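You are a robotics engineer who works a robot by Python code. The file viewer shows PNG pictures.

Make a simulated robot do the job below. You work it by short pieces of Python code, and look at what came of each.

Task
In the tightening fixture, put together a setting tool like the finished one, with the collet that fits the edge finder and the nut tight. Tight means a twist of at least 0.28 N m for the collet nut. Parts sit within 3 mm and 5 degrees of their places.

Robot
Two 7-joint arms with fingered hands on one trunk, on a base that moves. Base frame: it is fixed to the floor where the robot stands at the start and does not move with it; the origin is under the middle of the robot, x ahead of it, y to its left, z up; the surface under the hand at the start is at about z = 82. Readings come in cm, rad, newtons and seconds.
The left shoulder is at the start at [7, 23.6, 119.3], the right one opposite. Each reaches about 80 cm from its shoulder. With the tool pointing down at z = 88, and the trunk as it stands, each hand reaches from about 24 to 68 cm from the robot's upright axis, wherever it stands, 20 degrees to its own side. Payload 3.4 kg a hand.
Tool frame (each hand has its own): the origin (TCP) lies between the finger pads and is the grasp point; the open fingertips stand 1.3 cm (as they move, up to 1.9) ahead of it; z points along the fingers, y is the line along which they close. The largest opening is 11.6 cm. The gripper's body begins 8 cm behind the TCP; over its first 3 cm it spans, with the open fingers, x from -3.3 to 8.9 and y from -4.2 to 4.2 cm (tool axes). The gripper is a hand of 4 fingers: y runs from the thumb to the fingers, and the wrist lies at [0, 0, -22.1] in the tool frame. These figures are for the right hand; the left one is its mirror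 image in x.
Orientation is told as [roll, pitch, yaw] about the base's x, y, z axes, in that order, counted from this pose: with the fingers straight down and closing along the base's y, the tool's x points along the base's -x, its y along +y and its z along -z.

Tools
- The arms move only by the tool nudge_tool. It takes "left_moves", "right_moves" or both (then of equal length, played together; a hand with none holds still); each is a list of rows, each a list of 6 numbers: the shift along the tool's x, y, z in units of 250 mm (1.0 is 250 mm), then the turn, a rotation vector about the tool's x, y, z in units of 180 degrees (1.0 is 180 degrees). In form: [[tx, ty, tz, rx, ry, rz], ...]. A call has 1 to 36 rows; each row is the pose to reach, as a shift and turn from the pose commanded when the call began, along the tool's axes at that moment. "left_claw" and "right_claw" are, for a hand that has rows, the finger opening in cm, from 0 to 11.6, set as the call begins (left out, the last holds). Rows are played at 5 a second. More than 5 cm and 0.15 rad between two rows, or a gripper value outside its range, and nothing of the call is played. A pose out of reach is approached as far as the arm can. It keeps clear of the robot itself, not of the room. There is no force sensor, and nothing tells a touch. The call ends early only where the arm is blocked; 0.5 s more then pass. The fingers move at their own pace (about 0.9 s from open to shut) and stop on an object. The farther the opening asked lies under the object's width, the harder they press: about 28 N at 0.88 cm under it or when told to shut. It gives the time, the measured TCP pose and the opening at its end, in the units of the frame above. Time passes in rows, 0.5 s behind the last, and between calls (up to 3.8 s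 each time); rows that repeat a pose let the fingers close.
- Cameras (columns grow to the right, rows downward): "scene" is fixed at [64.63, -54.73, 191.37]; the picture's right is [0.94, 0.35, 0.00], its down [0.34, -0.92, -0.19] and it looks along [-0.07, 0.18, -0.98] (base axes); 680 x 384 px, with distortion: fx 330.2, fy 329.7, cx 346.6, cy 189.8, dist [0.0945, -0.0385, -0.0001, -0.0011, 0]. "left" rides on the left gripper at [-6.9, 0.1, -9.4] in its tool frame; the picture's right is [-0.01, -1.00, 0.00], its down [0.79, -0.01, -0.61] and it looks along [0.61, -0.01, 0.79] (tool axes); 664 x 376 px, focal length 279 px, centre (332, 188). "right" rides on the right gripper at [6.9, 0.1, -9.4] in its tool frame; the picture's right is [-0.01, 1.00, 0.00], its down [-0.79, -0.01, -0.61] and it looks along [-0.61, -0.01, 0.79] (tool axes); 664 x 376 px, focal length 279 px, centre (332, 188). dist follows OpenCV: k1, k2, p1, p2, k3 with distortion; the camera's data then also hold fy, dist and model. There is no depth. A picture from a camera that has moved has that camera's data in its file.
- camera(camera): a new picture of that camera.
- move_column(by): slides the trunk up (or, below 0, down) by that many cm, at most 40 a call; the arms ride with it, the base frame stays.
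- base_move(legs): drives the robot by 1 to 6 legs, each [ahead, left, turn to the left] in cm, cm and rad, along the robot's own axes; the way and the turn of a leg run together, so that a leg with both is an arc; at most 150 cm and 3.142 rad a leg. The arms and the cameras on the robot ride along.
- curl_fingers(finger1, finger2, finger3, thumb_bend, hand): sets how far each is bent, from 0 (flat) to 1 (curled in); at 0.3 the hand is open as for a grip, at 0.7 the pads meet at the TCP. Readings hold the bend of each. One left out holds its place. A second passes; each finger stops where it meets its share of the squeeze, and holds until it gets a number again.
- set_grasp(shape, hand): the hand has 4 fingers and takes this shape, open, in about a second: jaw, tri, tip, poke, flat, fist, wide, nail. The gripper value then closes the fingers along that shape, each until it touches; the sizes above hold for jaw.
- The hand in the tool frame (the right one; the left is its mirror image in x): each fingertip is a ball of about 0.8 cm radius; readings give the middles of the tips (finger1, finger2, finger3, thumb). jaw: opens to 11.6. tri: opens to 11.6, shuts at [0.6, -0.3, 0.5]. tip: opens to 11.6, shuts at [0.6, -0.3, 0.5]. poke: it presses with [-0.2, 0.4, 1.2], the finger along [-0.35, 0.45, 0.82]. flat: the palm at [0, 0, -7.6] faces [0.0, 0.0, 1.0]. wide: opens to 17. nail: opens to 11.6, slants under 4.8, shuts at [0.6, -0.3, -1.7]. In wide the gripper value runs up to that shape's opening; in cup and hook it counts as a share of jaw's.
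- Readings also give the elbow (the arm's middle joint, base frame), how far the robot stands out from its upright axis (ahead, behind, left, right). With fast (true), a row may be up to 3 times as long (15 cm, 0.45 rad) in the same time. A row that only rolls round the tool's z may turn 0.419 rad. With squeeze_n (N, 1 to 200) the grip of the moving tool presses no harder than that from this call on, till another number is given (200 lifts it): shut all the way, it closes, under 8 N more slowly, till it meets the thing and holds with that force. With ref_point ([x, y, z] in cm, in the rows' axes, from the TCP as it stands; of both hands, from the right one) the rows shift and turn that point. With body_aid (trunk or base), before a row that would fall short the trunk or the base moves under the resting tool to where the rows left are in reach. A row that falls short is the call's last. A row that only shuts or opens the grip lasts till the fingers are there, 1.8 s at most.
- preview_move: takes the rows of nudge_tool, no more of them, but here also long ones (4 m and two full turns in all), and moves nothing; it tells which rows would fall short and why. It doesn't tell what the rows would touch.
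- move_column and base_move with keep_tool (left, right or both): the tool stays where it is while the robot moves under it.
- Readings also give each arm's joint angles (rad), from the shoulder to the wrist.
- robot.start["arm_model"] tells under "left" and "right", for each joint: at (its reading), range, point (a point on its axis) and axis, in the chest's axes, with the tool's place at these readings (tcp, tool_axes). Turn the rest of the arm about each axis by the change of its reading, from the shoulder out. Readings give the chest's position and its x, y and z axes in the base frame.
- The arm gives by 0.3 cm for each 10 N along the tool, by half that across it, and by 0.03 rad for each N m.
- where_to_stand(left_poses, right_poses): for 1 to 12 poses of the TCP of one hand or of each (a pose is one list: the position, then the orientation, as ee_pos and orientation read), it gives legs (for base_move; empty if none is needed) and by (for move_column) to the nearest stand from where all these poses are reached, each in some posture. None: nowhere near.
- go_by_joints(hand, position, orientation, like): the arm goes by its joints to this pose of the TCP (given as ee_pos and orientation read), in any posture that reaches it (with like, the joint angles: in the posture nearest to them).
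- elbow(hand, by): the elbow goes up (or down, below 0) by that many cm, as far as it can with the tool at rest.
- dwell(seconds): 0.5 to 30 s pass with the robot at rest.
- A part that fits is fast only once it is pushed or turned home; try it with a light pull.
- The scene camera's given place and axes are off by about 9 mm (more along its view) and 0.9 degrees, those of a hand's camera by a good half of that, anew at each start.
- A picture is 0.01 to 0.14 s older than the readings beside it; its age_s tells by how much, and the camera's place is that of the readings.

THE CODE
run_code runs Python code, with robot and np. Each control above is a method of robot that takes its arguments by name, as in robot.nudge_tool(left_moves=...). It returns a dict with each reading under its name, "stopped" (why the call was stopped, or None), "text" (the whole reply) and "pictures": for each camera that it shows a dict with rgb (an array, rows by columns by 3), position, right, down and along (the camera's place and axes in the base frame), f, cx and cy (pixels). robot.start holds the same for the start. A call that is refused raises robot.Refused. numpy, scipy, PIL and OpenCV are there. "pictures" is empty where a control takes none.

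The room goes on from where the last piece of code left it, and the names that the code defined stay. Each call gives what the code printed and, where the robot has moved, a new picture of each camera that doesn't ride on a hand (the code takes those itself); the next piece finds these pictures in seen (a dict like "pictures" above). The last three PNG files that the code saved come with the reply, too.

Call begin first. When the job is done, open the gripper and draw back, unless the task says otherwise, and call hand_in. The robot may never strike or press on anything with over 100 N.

Request:
begin()

```text
The code runs in /workdir/runs/start0.
t: 0.0
left_ee_pos: [40.58, -7.33, 119.07]
left_orientation: [0.001, 0.0, -0.001]
left_width: 11.59
left_shape: jaw
left_bend: [0.3, 0.3, 0.3, 0.3]
left_fingertips: [[-1.87, 6.53, 0.54], [1.88, 6.58, 0.5], [1.91, -6.53, 0.6], [-1.98, -6.66, 0.49]]
left_joint angles: [1.876, -0.047, -1.21, 1.246, -1.372, 1.984, -0.18]
left_elbow: [32.45, 19.51, 128.53]
right_ee_pos: [30.78, -46.76, 117.84]
right_orientation: [0.002, 0.0, -0.001]
right_width: 11.6
right_shape: jaw
right_bend: [0.3, 0.3, 0.3, 0.3]
right_fingertips: [[1.9, 6.55, 0.43], [-1.87, 6.61, 0.46], [-1.89, -6.52, 0.52], [1.94, -6.57, 0.46]]
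right_joint angles: [0.469, 2.423, -0.38, 1.874, -0.796, 1.562, 1.501]
right_elbow: [0.27, -42.05, 138.46]
trunk travel left (down, up): [-70.0, 24.0]
robot x, y, heading: [0.13, 0.05, -0.001]
stands out: [50.1, 26.3, 29.3, 54.4]
chest position: [0.2, -0.19, 119.25]
chest axes: [[1.0, 0.0, -0.0019], [0.0, 1.0, 0.0017], [0.0019, -0.0017, 1.0]]
at 0 s; pictures: scene
```

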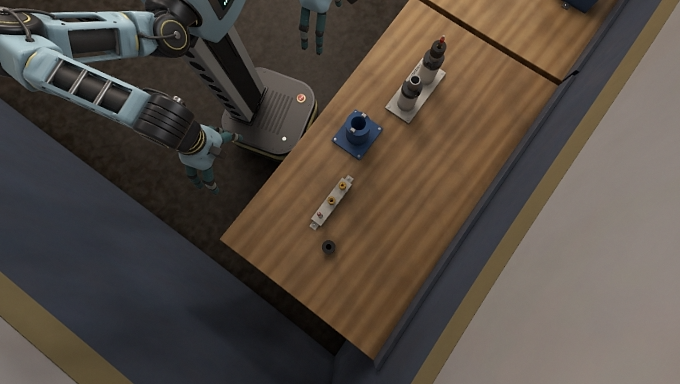

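```python
from PIL import Image
import json, cv2
print(robot.start.keys())
print(robot.start['arm_model'])
print({k:(v if k!='rgb' else v.shape) for k,v in robot.start['pictures']['scene'].items()})
def save(p,name,crop=None,scale=2):
    im=Image.fromarray(p['rgb'] if isinstance(p,dict) else p)
    if crop: im=im.crop(crop)
    im=im.resize((int(im.width*scale),int(im.height*scale)),Image.LANCZOS)
    im.save(name)
S=robot.start['pictures']['scene']
save(S,'scene.png',(280,20,480,280),5)
l=robot.camera(camera='left'); r=robot.camera(camera='right')
print(l['text'])
save(l['pictures']['left'],'l.png'); save(r['pictures']['right'],'r.png')
```

```text
dict_keys(['stopped', 'text', 't', 'left_ee_pos', 'left_orientation', 'left_width', 'left_shape', 'left_bend', 'left_fingertips', 'left_joint angles', 'left_elbow', 'right_ee_pos', 'right_orientation', 'right_width', 'right_shape', 'right_bend', 'right_fingertips', 'right_joint angles', 'right_elbow', 'trunk travel left (down, up)', 'robot x, y, heading', 'stands out', 'chest position', 'chest axes', 'pictures', 'arm_model'])
{'left': {'at': [1.87693, -0.04712, -1.21004, 1.24617, -1.37148, 1.98392, -0.17925], 'range': [[-1.15192, 2.96706], [-0.40143, 2.56563], [-2.56563, 2.56563], [0.03491, 2.51327], [-2.86234, 2.86234], [-2.00713, 2.00713], [-3.00197, 3.00197]], 'point': [[6.77, 17.13, -0.01], [6.77, 23.82, -0.02], [14.58, 23.44, 2.47], [32.38, 19.87, 9.2], [36.68, 11.85, 13.65], [40.03, -6.72, 21.99], [40.05, -6.74, 16.49]], 'axis': [[0.0, -1.0, 0.0017], [-0.3032, 0.0017, 0.9529], [-0.9519, 0.0466, -0.3029], [0.2678, -0.3541, -0.896], [-0.1624, 0.9001, -0.4043], [0.9839, 0.1787, 0.0026], [-0.0031, 0.0025, 1.0]], 'slides': [False, False, False, False, False, False, False], 'tcp': [40.1, -6.78, -0.15], 'tool_axes': [[-1.0,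 -0.0004, -0.0031], [-0.0004, 1.0, -0.0025], [0.0031, -0.0025, -1.0]]}, 'right': {'at': [0.46967, 2.42164, -0.37996, 1.87448, -0.79552, 1.56242, 1.50168], 'range': [[-1.15192, 2.96706], [-0.40143, 2.56563], [-2.56563, 2.56563], [0.03491, 2.51327], [-2.86234, 2.86234], [-2.00713, 2.00713], [-3.00197, 3.00197]], 'point': [[6.77, -16.71, 0.05], [6.77, -23.4, 0.06], [3.97, -28.8, 5.57], [0.12, -42.2, 19.0], [9.68, -44.91, 20.96], [30.26, -46.33, 20.85], [30.28, -46.34, 15.35]], 'axis': [[0.0, -1.0, 0.0017], [-0.8908, -0.0008, -0.4544], [-0.3416, -0.6581, 0.6709], [0.0521, 0.6995, 0.7127], [0.9976, -0.0689, -0.0053], [0.0689, 0.9976, -0.0022], [0.0029, -0.0024, -1.0]], 'slides': [False, False, False, False, False, False, False], 'tcp': [30.33, -46.38, -1.29], 'tool_axes': [[-1.0, -0.0003, -0.0029], [-0.0003, 1.0, -0.0024], [0.0029, -0.0024, -1.0]]}}
{'position': array([ 64.63, -54.73, 191.37]), 'right': array([0.937 , 0.3494, 0.    ]), 'down': array([ 0.3428, -0.9192, -0.1937]), 'along': array([-0.0677,  0.1815, -0.9811]), 'f': 330.2, 'cx': 346.6, 'cy': 189.8, 'fy': 329.7, 'dist': array([ 0.0945, -0.0385, -0.0001, -0.0011,  0.    ]), 'model': 'radial', 'age_s': 0.064, 'rgb': (384, 680, 3)}
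taken
at 0 s; pictures: scene.png, l.png, r.png
```

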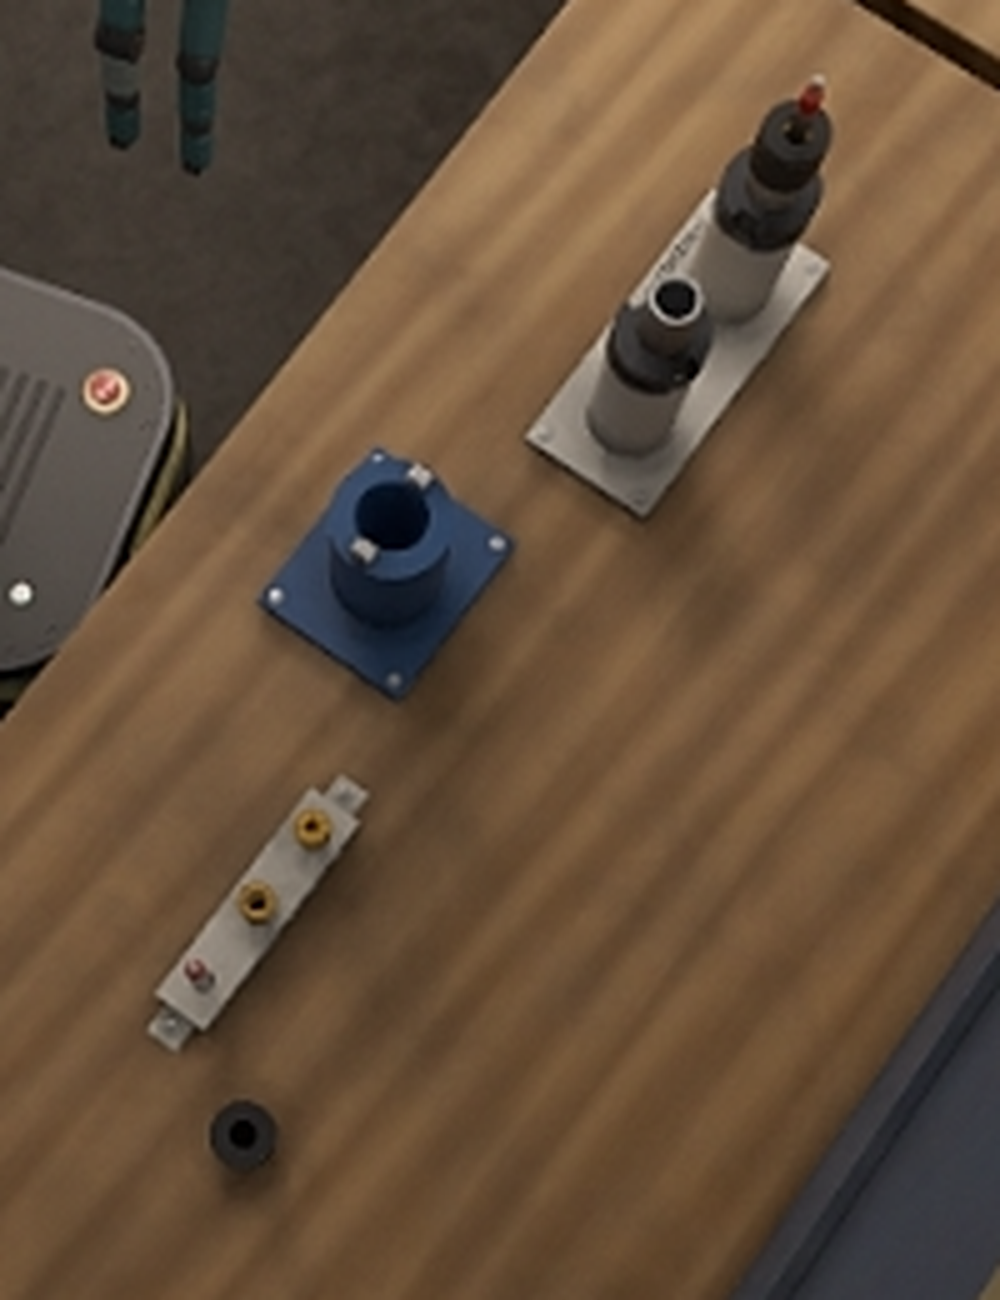

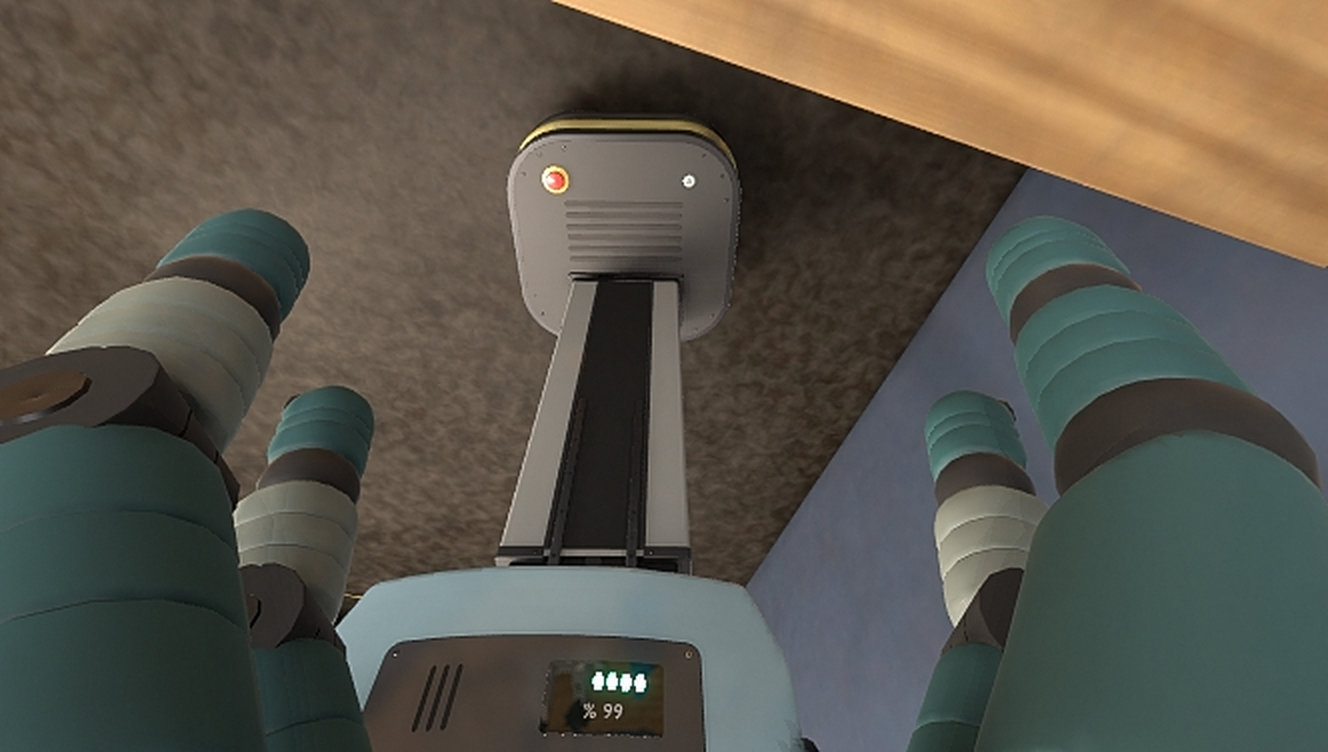

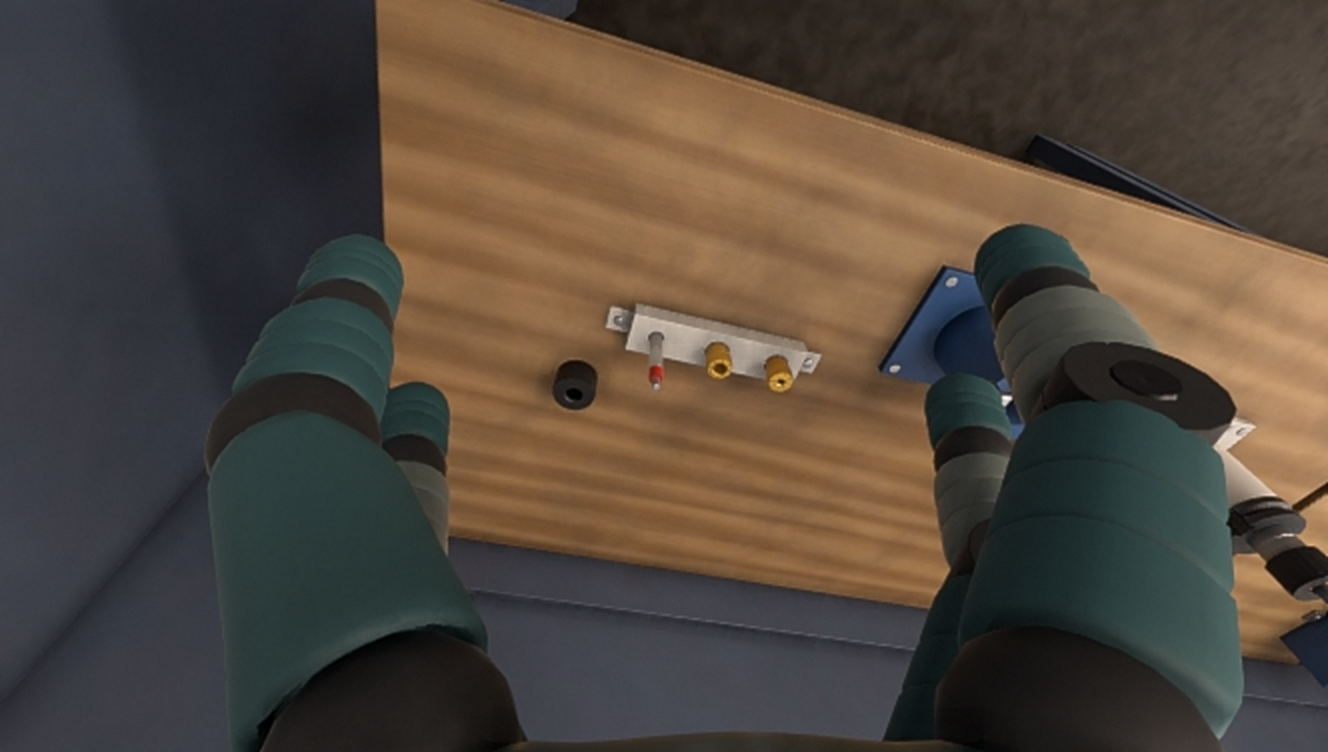

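```python
from scipy.spatial.transform import Rotation as Rot
np.set_printoptions(precision=2,suppress=True,linewidth=160)
R0=np.diag([-1.,1,-1])
def RM(o): return Rot.from_euler('xyz',o).as_matrix()@R0
def ORI(R): return Rot.from_matrix(R@R0).as_euler('xyz')
def ray(p,u,v):
    if 'dist' in p and p.get('dist') is not None and np.any(p['dist']):
        K=np.array([[p['f'],0,p['cx']],[0,p.get('fy',p['f']),p['cy']],[0,0,1.]])
        x,y=cv2.undistortPoints(np.array([[[u,v]]],float),K,np.array(p['dist'],float))[0,0]
    else:
        x,y=(u-p['cx'])/p['f'],(v-p['cy'])/p['f']
    d=np.array(p['along'])+x*np.array(p['right'])+y*np.array(p['down'])
    return np.array(p['position'],float),d/np.linalg.norm(d)
def onz(p,u,v,z):
    o,d=ray(p,u,v); return o+d*(z-o[2])/d[2]
def proj(p,X):
    X=np.atleast_2d(X)-np.array(p['position'])
    c=np.stack([X@np.array(p['right']),X@np.array(p['down']),X@np.array(p['along'])],1)
    x=c[:,0]/c[:,2];y=c[:,1]/c[:,2]
    if 'dist' in p and p.get('dist') is not None:
        k1,k2,p1,p2,k3=p['dist'];r2=x*x+y*y;g=1+k1*r2+k2*r2**2+k3*r2**3
        x,y=x*g+2*p1*x*y+p2*(r2+2*x*x),y*g+p1*(r2+2*y*y)+2*p2*x*y
    return np.stack([x*p['f']+p['cx'],y*p.get('fy',p['f'])+p['cy']],1)
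def tri(rays):
    A=np.zeros((3,3));b=np.zeros(3)
    for o,d in rays:
        M=np.eye(3)-np.outer(d,d);A+=M;b+=M@o
    X=np.linalg.solve(A,b)
    return X,[float(np.linalg.norm(np.cross(X-o,d))) for o,d in rays]
Rp=r['pictures']['right']
print({k:(v if k!='rgb' else v.shape) for k,v in Rp.items()})
def sp(x,y): return (280+x/5-.5+.1,20+y/5-.5+.1)
for n,(a,b) in dict(nut=((243,1135),(574,394)),col1=((257,902),(719,368)),col2=((313,828),(781,381)),ef=((194,968),(656,386)),boltA=((170,1026),(619,320)),boltB=((346,796),(808,362)),fixb1=((275,596),(951,282)),fixb2=((394,680),(894,369))).items():
    print(n,tri([ray(S,*sp(*a)),ray(Rp,b[0]/2-.25,b[1]/2-.25)]))
for n,a,z in [('fix',(392,515),90),('holderbase',(635,415),83),('holder top',(675,299),97),('finbase',(732,290),83)]:
    print(n,onz(S,*sp(*a),z))
for uv in [(220,239),(410,0),(375,365),(560,82)]: print(onz(S,*uv,82))
```

```text
{'position': array([ 23.96, -46.7 , 127.28]), 'right': array([0.01, 1.  , 0.  ]), 'down': array([ 0.8 , -0.01,  0.61]), 'along': array([ 0.61, -0.01, -0.8 ]), 'f': 279.4, 'cx': 332.0, 'cy': 188.0, 'age_s': 0.034, 'rgb': (376, 664, 3)}
nut (array([ 58.09, -55.02,  85.39]), [0.7550464531710104, 0.755046453171])
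col1 (array([ 53.9 , -41.18,  86.95]), [0.8949004562850499, 0.8949004562850403])
col2 (array([ 55.62, -35.35,  86.66]), [0.9026504493998853, 0.902650449399879])
ef (array([ 52.18, -46.86,  91.69]), [0.8025774228123196, 0.8025774228123153])
boltA (array([ 51.01, -50.27,  83.42]), [0.8658431729339457, 0.865843172933959])
boltB (array([ 56.6 , -31.74,  82.33]), [0.9883868226977923, 0.9883868226977992])
fixb1 (array([ 47.4 , -20.38,  82.88]), [1.0820171684913482, 1.0820171684913478])
fixb2 (array([ 57.03, -23.19,  82.95]), [1.069328296395944, 1.0693282963959319])
fix [ 53.32 -13.81  90.  ]
holderbase [65.95  1.82 83.  ]
holder top [65.62  2.53 97.  ]
finbase [69.31 13.02 83.  ]
[ 24.44 -63.99  82.  ]
[54.06 40.73 82.  ]
[ 83.78 -81.68  82.  ]
[113.28  27.28  82.  ]
at 0 s; pictures: none, as the robot has not moved
```

```python
Lp=l['pictures']['left']
ub=np.array([0.962,-0.272,0]);vb=np.array([0.272,0.962,0])
for uv in [(1025/2,172/2),(750/2,585/2)]:
    X=onz(Lp,*uv,0);print('wall',X,X@ub,X@vb)
for uv in [(555/2,1),(1327/2,267/2)]:
    X=onz(Lp,*uv,82);print('edge',X,X@ub,X@vb)
for uv in [(510/2,170/2),(740/2,170/2),(625/2,115/2)]:
    X=onz(Lp,*uv,20);print('base',X,X@ub,X@vb)
for uv in [(378/2,1),(385/2,240/2),(500/2,1),(1327/2,258/2)]:
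    X=onz(Rp,*uv,82);print('bench',X,X@ub,X@vb)
save(S,'scene.png',None,2)
ST={'last':robot.start}
def upd(res):
    if 'right_ee_pos' in res: ST['last']=res
    return res
def pose(h,res=None):
    res=res or ST['last']
    return np.array(res[h+'_ee_pos'],float),RM(res[h+'_orientation'])
print(r.keys())
print(robot.where_to_stand(right_poses=[[58,-55,85,0,0,0],[53.3,-14,105,0,0,0],[53.3,-14,115,0,0,0],[54,-41,86,0,0,0]],left_poses=[[66,2,95,0,0,0],[66,2,108,0,0,0],[53.3,-14,95,0,0,0]]))
```

```text
wall [  8.24 -88.91   0.  ] 32.10929971071519 -83.29392204995543
wall [-156.84  -43.98    0.  ] -138.91858097786667 -84.96703459346674
edge [44.4   0.46 82.  ] 42.58524383585711 12.516705123922213
edge [ 25.12 -67.47  82.  ] 42.511965027170184 -58.07042918101072
base [13.6  22.02 20.  ] 7.094552639740635 24.882320655780592
base [ 14.1 -21.8  20. ] 19.48981352460808 -17.132391418241287
base [23.57 -0.2  20.  ] 22.729404738484618 6.21875095375017
bench [ 26.54 -66.    82.  ] 43.48517432571603 -56.26816250521747
bench [ 43.52 -70.84  82.  ] 61.13476802170681 -56.31311019133031
bench [ 26.63 -57.77  82.  ] 41.32659670900243 -48.330341180768066
bench [46.04 11.34 82.  ] 41.206123189304655 23.428996836977227
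dict_keys(['stopped', 'text', 'taken', 'pictures'])
{'stopped': None, 'text': 'legs: [[22.5, 0.0, 0.0]]\nby: 0.0', 'legs': [[22.5, 0.0, 0.0]], 'by': 0.0, 'pictures': {}}
at 0 s; pictures: scene, scene.png
```

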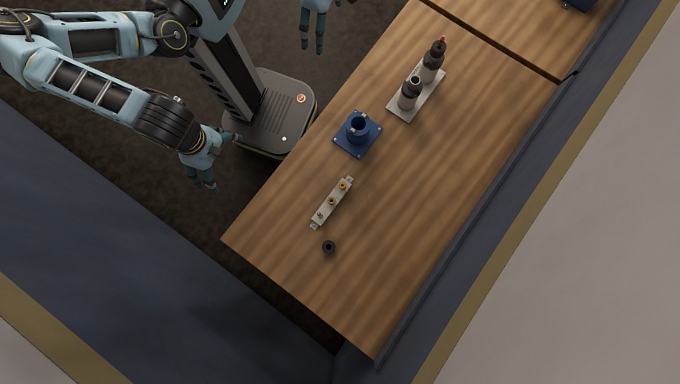

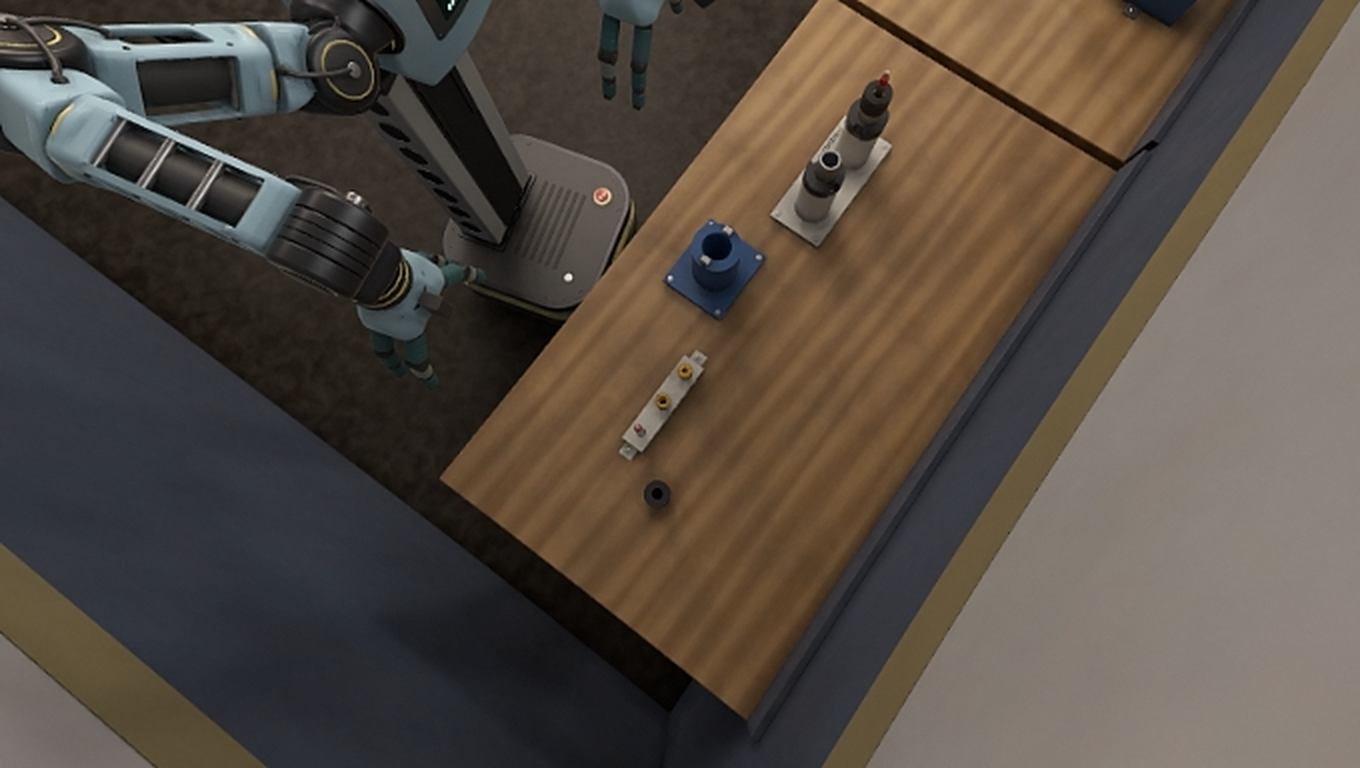

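```python
res=upd(robot.base_move(legs=[[0,0,-0.276],[12,0,0]]))
print(res['text'])
def cam(h):
    return robot.camera(camera=h)['pictures'][h]
pl=cam('left');pr=cam('right')
save(pl,'l.png');save(pr,'r.png')
```

```text
t: 3.0
left_ee_pos: [48.76, -20.95, 118.99]
left_orientation: [0.003, 0.0, -0.268]
left_width: 11.59
left_shape: jaw
left_bend: [0.3, 0.3, 0.3, 0.3]
left_fingertips: [[-1.87, 6.53, 0.54], [1.88, 6.58, 0.5], [1.91, -6.53, 0.6], [-1.98, -6.66, 0.49]]
left_joint angles: [1.878, -0.049, -1.21, 1.244, -1.37, 1.984, -0.18]
left_elbow: [48.43, 6.85, 128.59]
right_ee_pos: [28.7, -56.44, 117.82]
right_orientation: [0.0, 0.001, -0.268]
right_width: 11.6
right_shape: jaw
right_bend: [0.3, 0.3, 0.3, 0.3]
right_fingertips: [[1.9, 6.55, 0.43], [-1.87, 6.61, 0.46], [-1.89, -6.52, 0.52], [1.94, -6.57, 0.46]]
right_joint angles: [0.469, 2.421, -0.379, 1.873, -0.794, 1.564, 1.501]
right_elbow: [0.89, -44.35, 138.31]
trunk travel left (down, up): [-70.0, 24.0]
robot x, y, heading: [11.73, -3.46, -0.276]
stands out: [50.0, 26.3, 29.3, 54.4]
chest position: [11.69, -3.56, 119.37]
chest axes: [[0.9638, -0.2665, -0.001], [0.2665, 0.9638, 0.0017], [0.0005, -0.0019, 1.0]]
at 3 s; pictures: scene, l.png, r.png
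```

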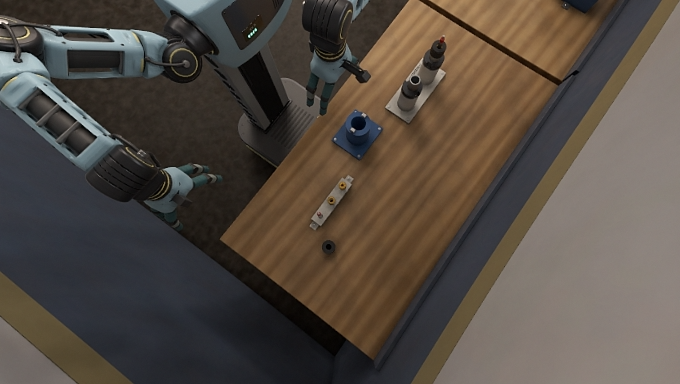

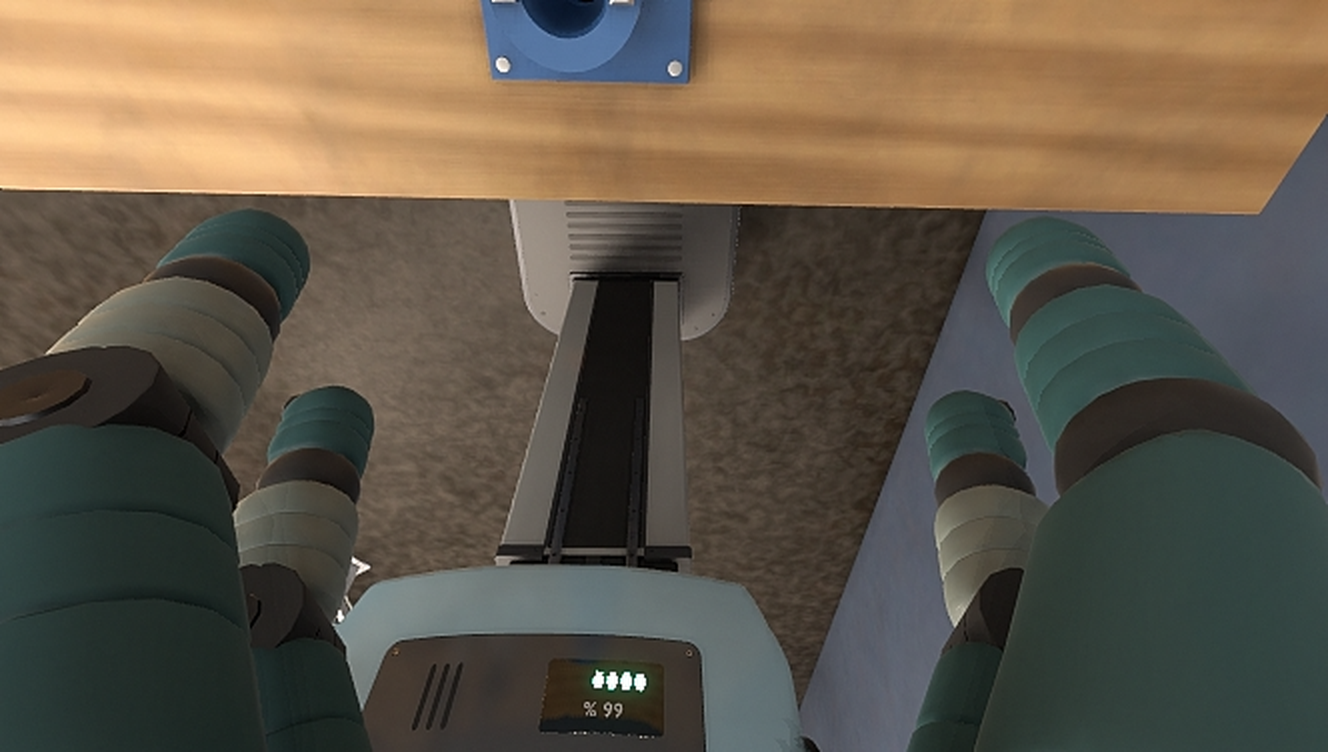

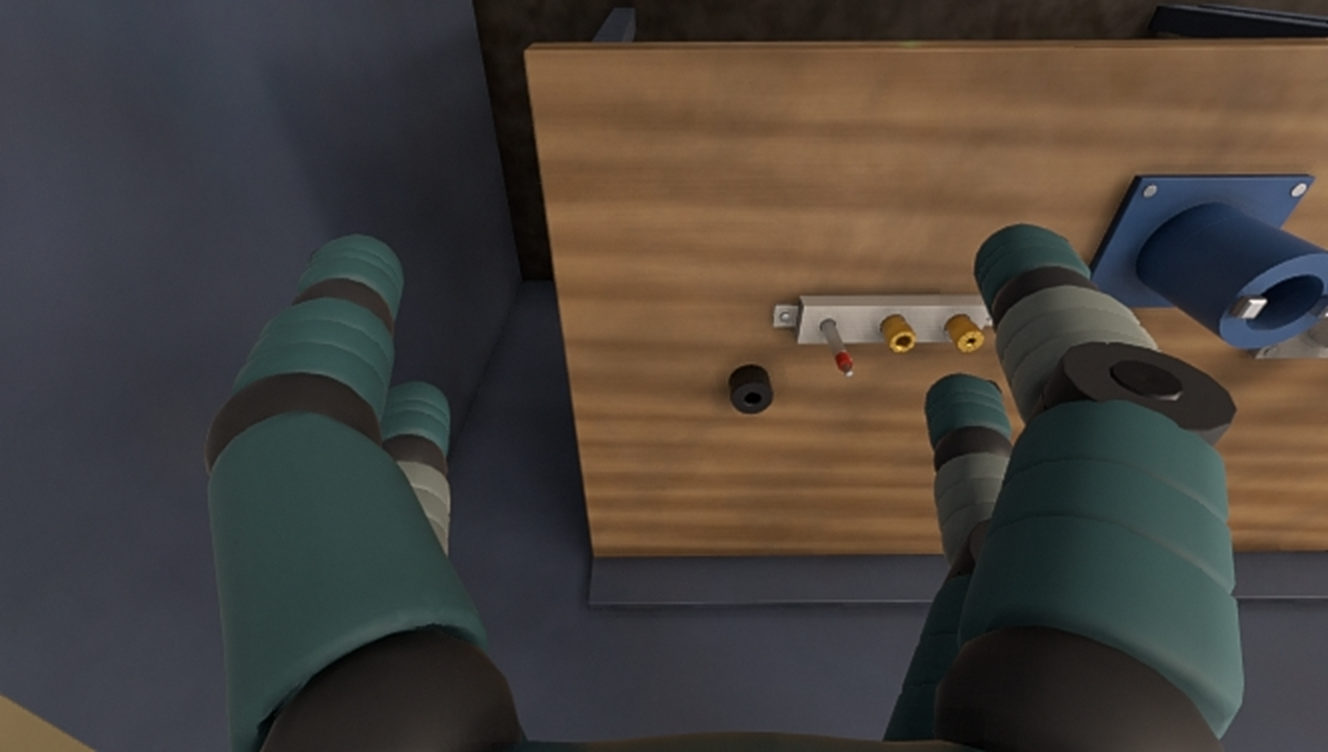

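```python
YAW0=-0.272
WB=Rot.from_euler('z',-YAW0).as_matrix()   # base -> work frame
def pose(h,res=None):
    res=res or ST['last']
    return WB@np.array(res[h+'_ee_pos'],float),WB@RM(res[h+'_orientation'])
def toW(p):
    q=dict(p)
    for k in ('position','right','down','along'): q[k]=WB@np.array(p[k],float)
    return q
PICS=[]
def cam(h,tag=None):
    p=toW(robot.camera(camera=h)['pictures'][h]); p['hand']=h
    if h!='scene': p['tcp'],p['R']=pose(h)
    p['tag']=tag; p['id']=len(PICS); PICS.append(p)
    return p
def RW(yaw=0,pitch=0,roll=0): return RM([roll,pitch,yaw])
CMD={h:pose(h) for h in ('left','right')}
def rows_to(h,wps,step=4.0,astep=0.13):
    p0,Rr=CMD[h]; pa,Ra=p0,Rr; out=[]
    for pb,Rb in wps:
        pb=np.array(pb,float); Rb=Ra if Rb is None else Rb
        rv=Rot.from_matrix(Ra.T@Rb).as_rotvec()
        n=max(1,int(np.ceil(max(np.linalg.norm(pb-pa)/step,np.linalg.norm(rv)/astep)-1e-9)))
        for i in range(1,n+1):
            out.append((pa+(pb-pa)*i/n,Ra@Rot.from_rotvec(rv*i/n).as_matrix()))
        pa,Ra=pb,Rb
    return out
def rel(h,poses):
    p0,Rr=CMD[h]
    return [[float(x) for x in np.r_[Rr.T@(p-p0)/25,Rot.from_matrix(Rr.T@R).as_rotvec()/np.pi]] for p,R in poses]
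def rep(h):
    p,R=pose(h);L=ST['last']
    print(h,'t',L['t'],'pos',p,'ori',np.round(ORI(R),3).tolist(),'w',L[h+'_width'],'err',p-CMD[h][0],'rerr',np.round(Rot.from_matrix(R@CMD[h][1].T).as_rotvec(),3).tolist(),'q',L[h+'_joint angles'])
def play(h,poses,claw=None,quiet=False,**kw):
    while poses:
        ch=poses[:36];poses=poses[36:]
        a={h+'_moves':rel(h,ch)}
        if claw is not None: a[h+'_claw']=claw
        res=upd(robot.nudge_tool(**a,**kw))
        if res['stopped']:
            print('STOPPED',res['stopped']); CMD[h]=pose(h); rep(h); return res
        CMD[h]=ch[-1]
    if not quiet: rep(h)
    return res
def move(h,p=None,R=None,step=4.0,astep=0.13,claw=None,hold=0,**kw):
    p=CMD[h][0] if p is None else p
    ps=rows_to(h,[(p,R)],step,astep); ps+= [ps[-1]]*hold
    return play(h,ps,claw,**kw)
def prev(h,wps):
    ps=rows_to(h,wps,8,0.4)[:36]
    print(robot.preview_move(**{h+'_moves':rel(h,ps)})['text'])
print(CMD)
prev('left',[([45,25,120],RW(0))])
prev('right',[([54,-27,100],RW(0))])
```

```text
{'left': (array([ 52.6 ,  -7.08, 118.99]), array([[-1., -0., -0.],
       [-0.,  1.,  0.],
       [ 0.,  0., -1.]])), 'right': (array([ 42.81, -46.65, 117.82]), array([[-1., -0., -0.],
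       [-0.,  1., -0.],
       [ 0.,  0., -1.]]))}
every row is in reach
left fingertips at the last pose, as now bent (base frame): [[53.6, 18.0, 119.5], [50.0, 19.0, 119.5], [46.4, 6.3, 119.5], [50.1, 5.3, 119.5]]
every row is in reach
right fingertips at the last pose, as now bent (base frame): [[44.8, -33.6, 99.5], [48.4, -34.6, 99.5], [44.9, -47.3, 99.5], [41.2, -46.3, 99.5]]
at 3 s; pictures: scene
```

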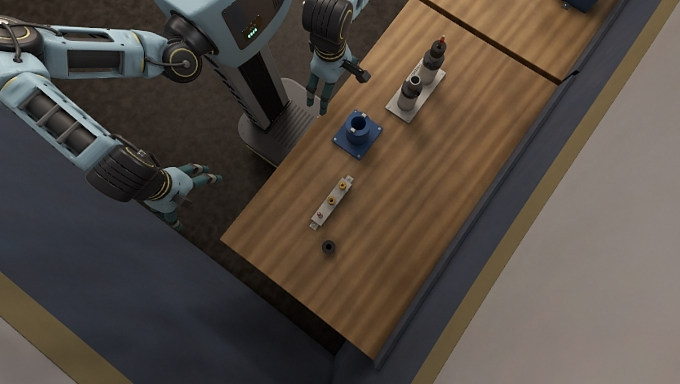

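```python
move('left',[45,28,120],RW(0))
move('right',[56,-27,106],RW(0))
p0=cam('right')
move('right',[58,-27,98],RW(0))
p1=cam('right')
save(p0,'a.png');save(p1,'b.png')
```

```text
left t 6.3 pos [ 44.75  28.21 120.05] ori [-0.006, -0.002, -0.005] w 11.59 err [-0.25  0.21  0.05] rerr [-0.006, -0.002, -0.005] q [2.405, 1.241, -1.688, 2.065, -0.977, 2.009, -0.634]
right t 8.4 pos [ 55.95 -27.28 106.28] ori [-0.001, 0.004, 0.001] w 11.6 err [-0.05 -0.28  0.28] rerr [-0.001, 0.004, 0.001] q [-0.452, 2.363, 0.456, 1.913, -0.932, 1.244, 2.168]
right t 9.6 pos [ 58.02 -27.14  97.93] ori [-0.0, 0.004, 0.003] w 11.6 err [ 0.02 -0.14 -0.07] rerr [-0.0, 0.004, 0.003] q [-0.709, 2.372, 0.49, 1.868, -1.065, 1.08, 2.21]
at 10 s; pictures: scene, a.png, b.png
```

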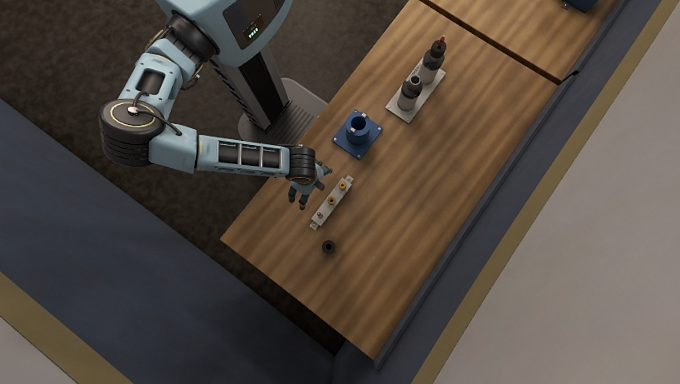

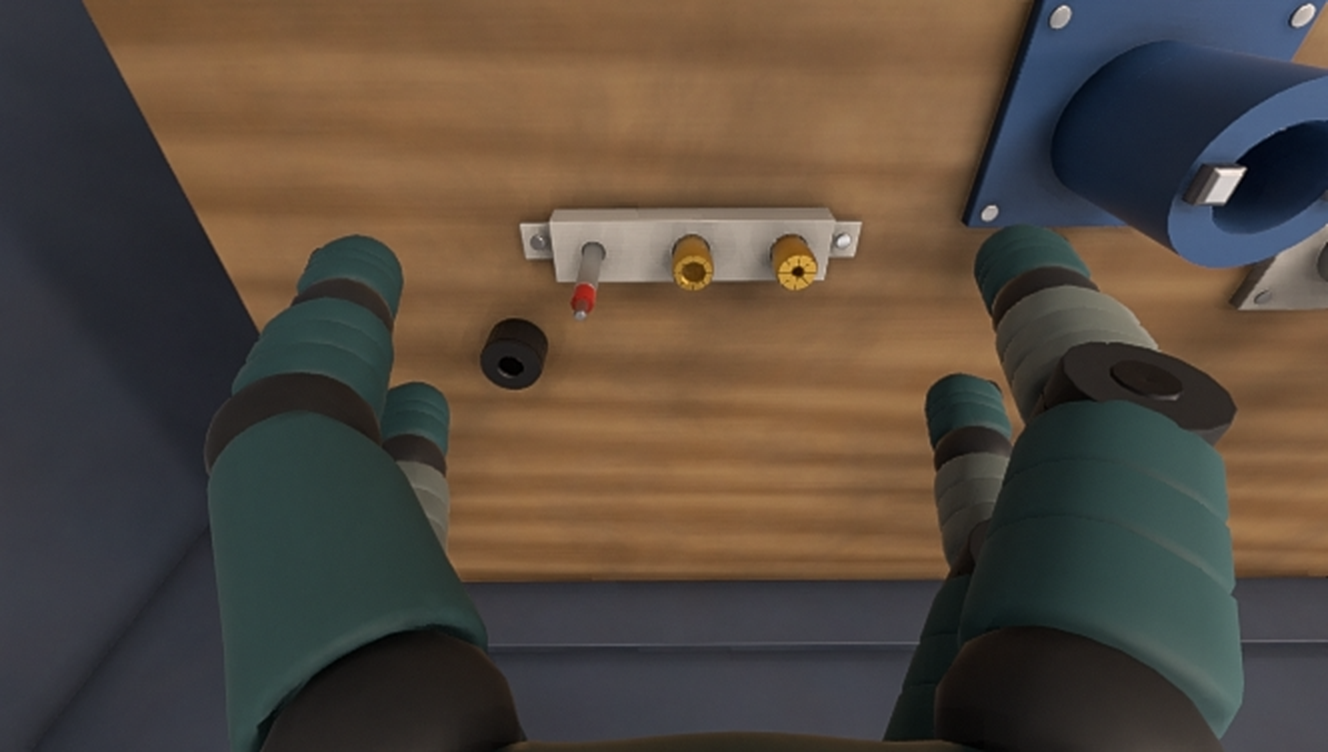

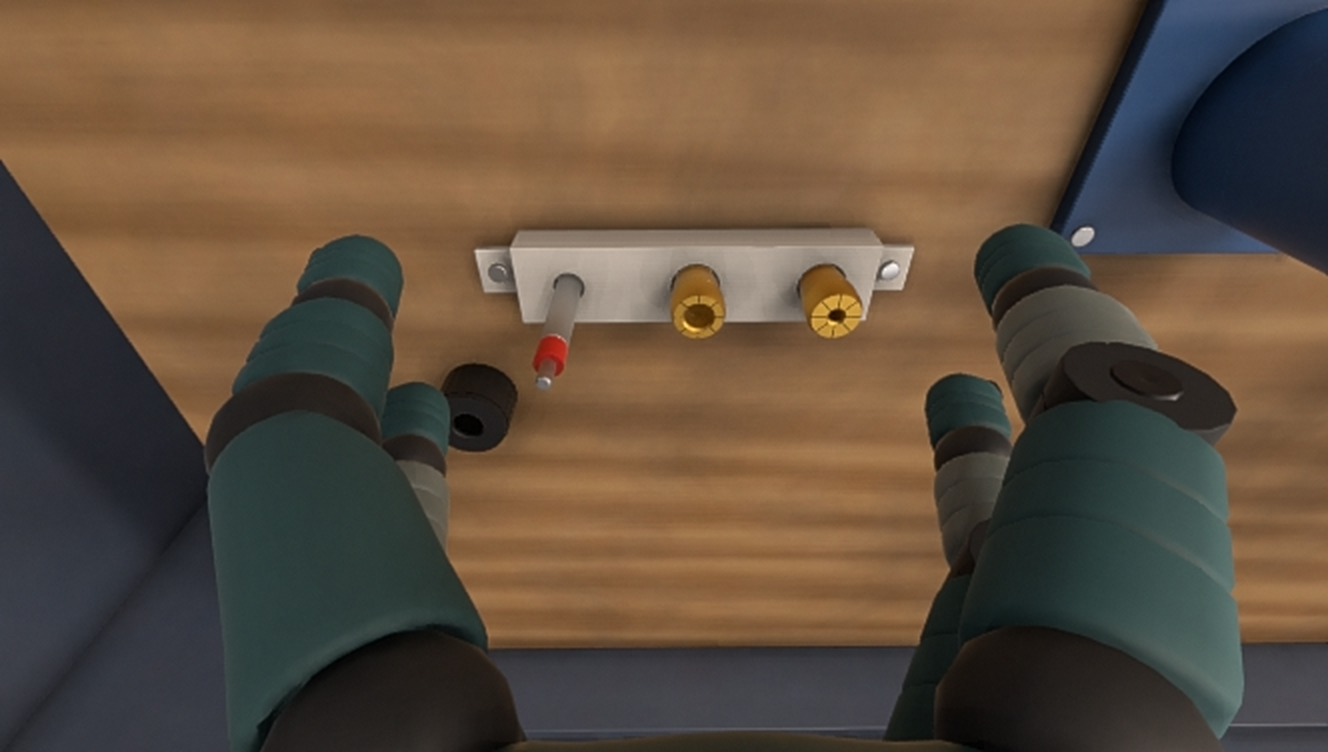

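```python
move('right',[54,-27,112],RW(0),hold=1)
move('left',[36,40,122],RW(0))
move('right',[52,1,106],RW(0),hold=2)
p2=cam('right')
prev('right',[([50,20,110],RW(0.3))])
save(p2,'a.png')
```

```text
right t 11.6 pos [ 54.05 -26.98 111.94] ori [0.0, 0.002, 0.003] w 11.6 err [ 0.05  0.02 -0.06] rerr [-0.0, 0.002, 0.003] q [-0.346, 2.299, 0.545, 1.916, -0.901, 1.428, 2.194]
left t 13.3 pos [ 42.58  31.47 120.69] ori [-0.002, 0.002, -0.005] w 11.59 err [ 6.58 -8.53 -1.31] rerr [-0.002, 0.002, -0.005] q [2.927, 1.309, -2.19, 2.093, -0.927, 2.016, -0.749]
right t 15.6 pos [ 52.63  -7.63 108.02] ori [-0.002, 0.002, 0.003] w 11.6 err [ 0.63 -8.63  2.02] rerr [-0.002, 0.002, 0.003] q [-1.14, 2.56, 1.45, 1.892, -1.192, 1.571, 2.861]
right hand would fall short: row 1, 2, 3 (row 1: joint 1, 2 at its end (1 is at the shoulder); short by 6.4 cm and 0.105 rad; another posture of the arm reaches the last pose; with body_aid the robot looks for a place from which the rows are in reach)
right fingertips at the last pose, as now bent (base frame): [[49.8, 4.0, 111.4], [53.6, 4.1, 111.4], [54.0, -9.1, 111.4], [50.2, -9.2, 111.4]]
at 16 s; pictures: scene, a.png
```

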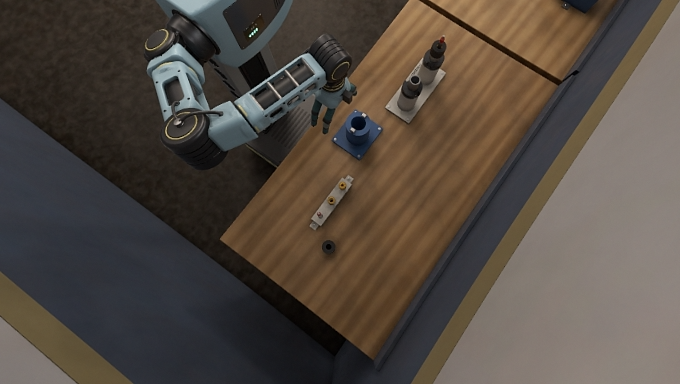

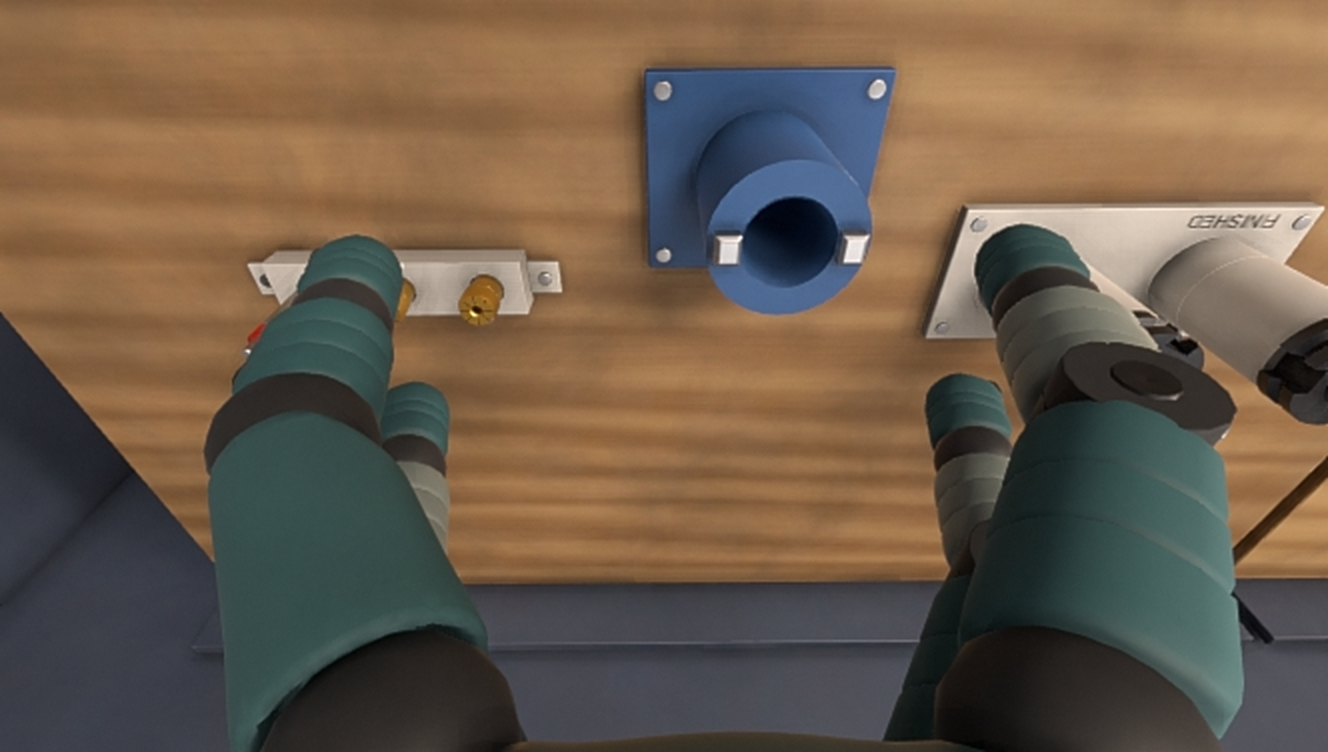

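```python
print(ST['last']['text'])
AM=robot.start['arm_model']
def chest(res=None):
    res=res or ST['last']
    return WB@np.array(res['chest position']),WB@np.array(res['chest axes']).T
def fk(h,q,full=False,ch=None):
    m=AM[h]; R=np.eye(3); t=np.zeros(3); pts=[];axs=[]
    for i in range(7):
        a=np.array(m['axis'][i]);a=a/np.linalg.norm(a);c=np.array(m['point'][i])
        pts.append(R@c+t);axs.append(R@a)
        Ri=Rot.from_rotvec(a*(q[i]-m['at'][i])).as_matrix()
        t=R@(c-Ri@c)+t; R=R@Ri
    p=R@np.array(m['tcp'])+t; Rt=R@np.array(m['tool_axes']).T
    cp,cR=ch or chest()
    if full: return cR@p+cp,cR@Rt,[cR@x+cp for x in pts],[cR@x for x in axs]
    return cR@p+cp,cR@Rt
for h in ('left','right'):
    p,R,pts,axs=fk(h,ST['last'][h+'_joint angles'],True);print(p,pose(h)[0],ORI(R),np.array(pts))
print(chest())
```

```text
t: 15.6
left_ee_pos: [49.36, 18.93, 120.57]
left_orientation: [-0.003, 0.0, -0.277]
left_width: 11.59
left_shape: jaw
left_bend: [0.3, 0.3, 0.3, 0.3]
left_fingertips: [[-1.87, 6.53, 0.54], [1.88, 6.58, 0.5], [1.91, -6.53, 0.6], [-1.98, -6.66, 0.49]]
left_joint angles: [2.93, 1.304, -2.189, 2.087, -0.922, 2.019, -0.749]
left_elbow: [35.05, 41.49, 128.12]
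right_ee_pos: [48.64, -21.49, 108.02]
right_orientation: [-0.002, 0.002, -0.269]
right_width: 11.6
right_shape: jaw
right_bend: [0.3, 0.3, 0.3, 0.3]
right_fingertips: [[1.9, 6.55, 0.43], [-1.87, 6.61, 0.46], [-1.89, -6.52, 0.52], [1.94, -6.57, 0.46]]
right_joint angles: [-1.14, 2.56, 1.45, 1.892, -1.192, 1.571, 2.861]
right_elbow: [30.1, -46.14, 128.86]
right hand out of reach, approached as far as the arm can: row 6 (row 6: joint 1, 2 at its end (1 is at the shoulder); short by 1.6 cm and 0.0 rad)
right joints allow a turn about the tool's z of: [0.175, -5.76]
trunk travel left (down, up): [-70.0, 24.0]
robot x, y, heading: [11.73, -3.46, -0.276]
stands out: [45.0, 26.3, 56.5, 42.3]
chest position: [11.91, -3.24, 119.16]
chest axes: [[0.9638, -0.2665, -0.002], [0.2665, 0.9638, -0.0008], [0.0022, 0.0002, 1.0]]
[ 42.34  31.67 120.61] [ 42.46  31.5  120.57] [-0. -0. -0.] [[ 19.07  17.22 119.12]
 [ 19.06  23.91 119.11]
 [ 19.49  31.84 121.2 ]
 [ 22.61  49.71 127.94]
 [ 29.72  45.4  133.74]
 [ 42.31  31.77 142.75]
 [ 42.32  31.75 137.25]]
[ 52.44  -7.45 108.04] [ 52.63  -7.63 108.02] [-0.  0.  0.] [[ 19.15 -16.62 119.21]
 [ 19.16 -23.31 119.23]
 [ 25.41 -27.79 122.1 ]
 [ 41.53 -35.87 129.14]
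 [ 46.77 -27.27 130.19]
 [ 52.46  -7.45 130.18]
 [ 52.46  -7.44 124.68]]
(array([ 12.34,   0.08, 119.16]), array([[ 1., -0.,  0.],
       [ 0.,  1.,  0.],
       [-0., -0.,  1.]]))
at 16 s; pictures: none, as the robot has not moved
```

```python
from scipy.optimize import least_squares
def jac(h,q,ch):
    p,R,pts,axs=fk(h,q,True,ch)
    return p,R,np.array([np.r_[np.cross(a,p-c),a*20] for a,c in zip(axs,pts)]).T,pts
def ik(h,p,R,q0,ch=None,it=60,center=0.0):
    ch=ch or chest(); lo,hi=np.array(AM[h]['range']).T; q=np.array(q0,float)
    for k in range(it):
        pp,RR,J,pts=jac(h,q,ch)
        e=np.r_[p-pp,20*Rot.from_matrix(R@RR.T).as_rotvec()]
        Jp=J.T@np.linalg.inv(J@J.T+0.5*np.eye(6))
        dq=Jp@e
        if center and k<it-8:
            g=1/np.maximum(q-lo,.05)**2-1/np.maximum(hi-q,.05)**2
            dn=(np.eye(7)-Jp@J)@g*center; dq+=dn/max(1,np.abs(dn).max()/0.1)
        dq/=max(1,np.abs(dq).max()/0.3); q=np.clip(q+dq,lo,hi)
        if not center and np.linalg.norm(e)<1e-3: break
    pp,RR,J,pts=jac(h,q,ch)
    return q,np.linalg.norm(np.r_[p-pp,20*Rot.from_matrix(R@RR.T).as_rotvec()]),np.minimum(q-lo,hi-q).min(),pts[3]
cp,cR=chest()
for dz in (0,10):
  ch=(cp+[0,0,dz],cR)
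  for nm,p,y in [('fix',[55,1,100],0),('fixhi',[55,1,115],0),('nut',[71,-37,85],0),('col',[63,-25,87],0),('hold',[63,20,95],0),('hold',[63,20,108],0)]:
    for q0 in ([2.0,0.58,-1.69,1.9,-1.19,1.57,2.0],[2.0,0.58,-1.69,1.9,1.9,-1.57,0]):
      q,e,m,el=ik('right',np.array(p,float),RW(y),q0,ch,center=0.05); print(dz,nm,q,round(e,2),round(m,2),el)
```

```text
0 fix [ 2.22  0.1  -2.19  1.65 -0.88  1.09  2.74] 0.0 0.27 [ 42.01 -23.63 134.54]
0 fix [ 1.78  0.28 -1.71  1.65  1.77 -1.48 -0.22] 0.0 0.53 [ 45.76 -27.94 124.48]
0 fixhi [ 2.38  0.15 -2.    1.46 -0.74  1.46  2.65] 0.0 0.35 [ 38.9  -24.85 138.32]
0 fixhi [ 2.15  0.22 -1.71  1.46  2.13 -1.63 -0.35] 0.0 0.38 [ 42.27 -26.49 133.8 ]
0 nut [ 1.35  0.7  -1.58  0.85 -1.59  1.34  1.72] 0.0 0.67 [ 41.39 -38.69 114.17]
0 nut [ 1.24  0.69 -1.33  0.85  1.37 -1.42 -1.43] 0.0 0.59 [ 41.02 -38.53 112.39]
0 col [ 1.38  0.87 -1.62  1.56 -1.69  1.37  2.28] 0.0 0.63 [ 38.7  -42.29 115.44]
0 col [ 1.31  0.87 -1.53  1.56  1.41 -1.42 -0.86] 0.0 0.59 [ 38.44 -42.29 114.3 ]
0 hold [ 1.52 -0.4  -1.57  0.17 -1.6   1.52  2.44] 18.5 0.0 [ 43.17  -9.93 118.07]
0 hold [ 1.52 -0.4  -1.56  0.17  1.53 -1.52 -0.7 ] 18.59 0.0 [ 43.17  -9.93 118.07]
0 hold [ 1.83 -0.4  -1.62  0.13 -1.33  1.71  2.43] 17.47 0.0 [ 42.43  -9.92 125.22]
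0 hold [ 1.83 -0.4  -1.58  0.13  1.78 -1.71 -0.71] 17.61 0.0 [ 42.43  -9.92 125.22]
10 fix [ 2.03  0.02 -2.3   1.63 -1.03  0.91  2.81] 0.0 0.19 [ 44.6  -21.73 139.58]
10 fix [ 1.5   0.27 -1.71  1.63  1.5  -1.42 -0.2 ] 0.0 0.59 [ 46.21 -27.77 126.98]
10 fixhi [ 2.29  0.13 -2.13  1.62 -0.82  1.21  2.71] 0.0 0.3 [ 40.82 -24.43 146.15]
10 fixhi [ 1.91  0.27 -1.7   1.62  1.89 -1.52 -0.25] 0.0 0.49 [ 44.9  -27.74 137.84]
10 nut [ 1.15  0.36 -1.47  0.23 -1.61  1.18  1.43] 0.01 0.19 [ 43.64 -30.22 118.75]
10 nut [ 1.1   0.34 -1.01  0.22  1.1  -1.23 -1.73] 0.01 0.19 [ 43.62 -30.08 118.62]
10 col [ 1.12  0.76 -1.54  1.38 -1.84  1.23  2.23] 0.0 0.77 [ 38.84 -40.13 119.94]
10 col [ 1.03  0.76 -1.4   1.38  1.22 -1.29 -0.93] 0.0 0.71 [ 38.13 -40.   118.37]
10 hold [ 1.33 -0.4  -1.7   0.35 -1.66  1.38  2.54] 13.34 0.0 [ 42.4   -9.97 123.02]
10 hold [ 1.3  -0.4  -1.65  0.03  1.45 -1.37 -0.75] 24.04 0.0 [ 42.26  -9.96 122.55]
10 hold [ 1.59 -0.4  -1.58  0.17 -1.54  1.57  2.44] 18.44 0.0 [ 43.19  -9.93 129.75]
10 hold [ 1.59 -0.4  -1.57  0.16  1.58 -1.57 -0.7 ] 18.54 0.0 [ 43.19  -9.93 129.75]
at 16 s; pictures: none, as the robot has not moved
```

```python
def play(h,poses,claw=None,quiet=False,**kw):
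    while poses:
        ch=poses[:36];poses=poses[36:]
        a={h+'_moves':rel(h,ch)}
        if claw is not None: a[h+'_claw']=claw
        res=upd(robot.nudge_tool(**a,**kw))
        extra=[x for x in res['text'].split('\n') if not any(x.startswith(k) for k in ('t:','left_','right_','trunk travel','robot x','stands out','chest '))]
        if extra: print('NOTE',extra)
        if res['stopped'] or 'out of reach' in res['text']:
            print('STOPPED',res['stopped']); CMD[h]=pose(h); rep(h); ST['ok']=False; return res
        CMD[h]=ch[-1]
    ST['ok']=True
    if not quiet: rep(h)
    return res
for h in CMD: CMD[h]=pose(h)
def byj(h,p,R,like=None):
    a=dict(hand=h,position=[float(x) for x in WB.T@np.array(p,float)],orientation=[float(x) for x in ORI(WB.T@R)])
    if like is not None: a['like']=[float(x) for x in like]
    res=upd(robot.go_by_joints(**a)); 
    extra=[x for x in res['text'].split('\n') if not any(x.startswith(k) for k in ('t:','left_','right_','trunk travel','robot x','stands out','chest '))]
    print(res['stopped'],extra); CMD[h]=(np.array(p,float),R); rep(h)
move('right',[46,-42,114],RW(0))
q,e,m,el=ik('right',np.array([46,-42,114.]),RW(0),[2.0,1.2,-1.69,1.9,-1.19,1.57,2.0],center=0.05);print(q,e,m,el)
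byj('right',[46,-42,114],RW(0),q)
```

```text
NOTE ['right hand out of reach, approached as far as the arm can: row 9 (row 9: joint 6 at its end (1 is at the shoulder); short by 3.4 cm and 0.0 rad)', "right joints allow a turn about the tool's z of: [0.873, -5.061]"]
STOPPED None
right t 18.4 pos [ 46.48 -39.02 113.04] ori [0.006, -0.001, -0.006] w 11.6 err [0. 0. 0.] rerr [0.0, 0.0, 0.0] q [-0.492, 1.593, 1.016, 2.046, -1.292, 2.016, 2.133]
[ 0.42  2.13 -0.2   1.98 -0.99  1.6   1.81] 2.6199388363449825e-14 0.40235776906054777 [ 16.03 -46.91 133.55]
None []
right t 21.3 pos [ 45.97 -41.98 113.98] ori [-0.004, 0.001, 0.001] w 11.6 err [-0.03  0.02 -0.02] rerr [-0.004, 0.001, 0.001] q [0.421, 2.136, -0.194, 1.981, -0.993, 1.609, 1.813]
at 21 s; pictures: scene
```

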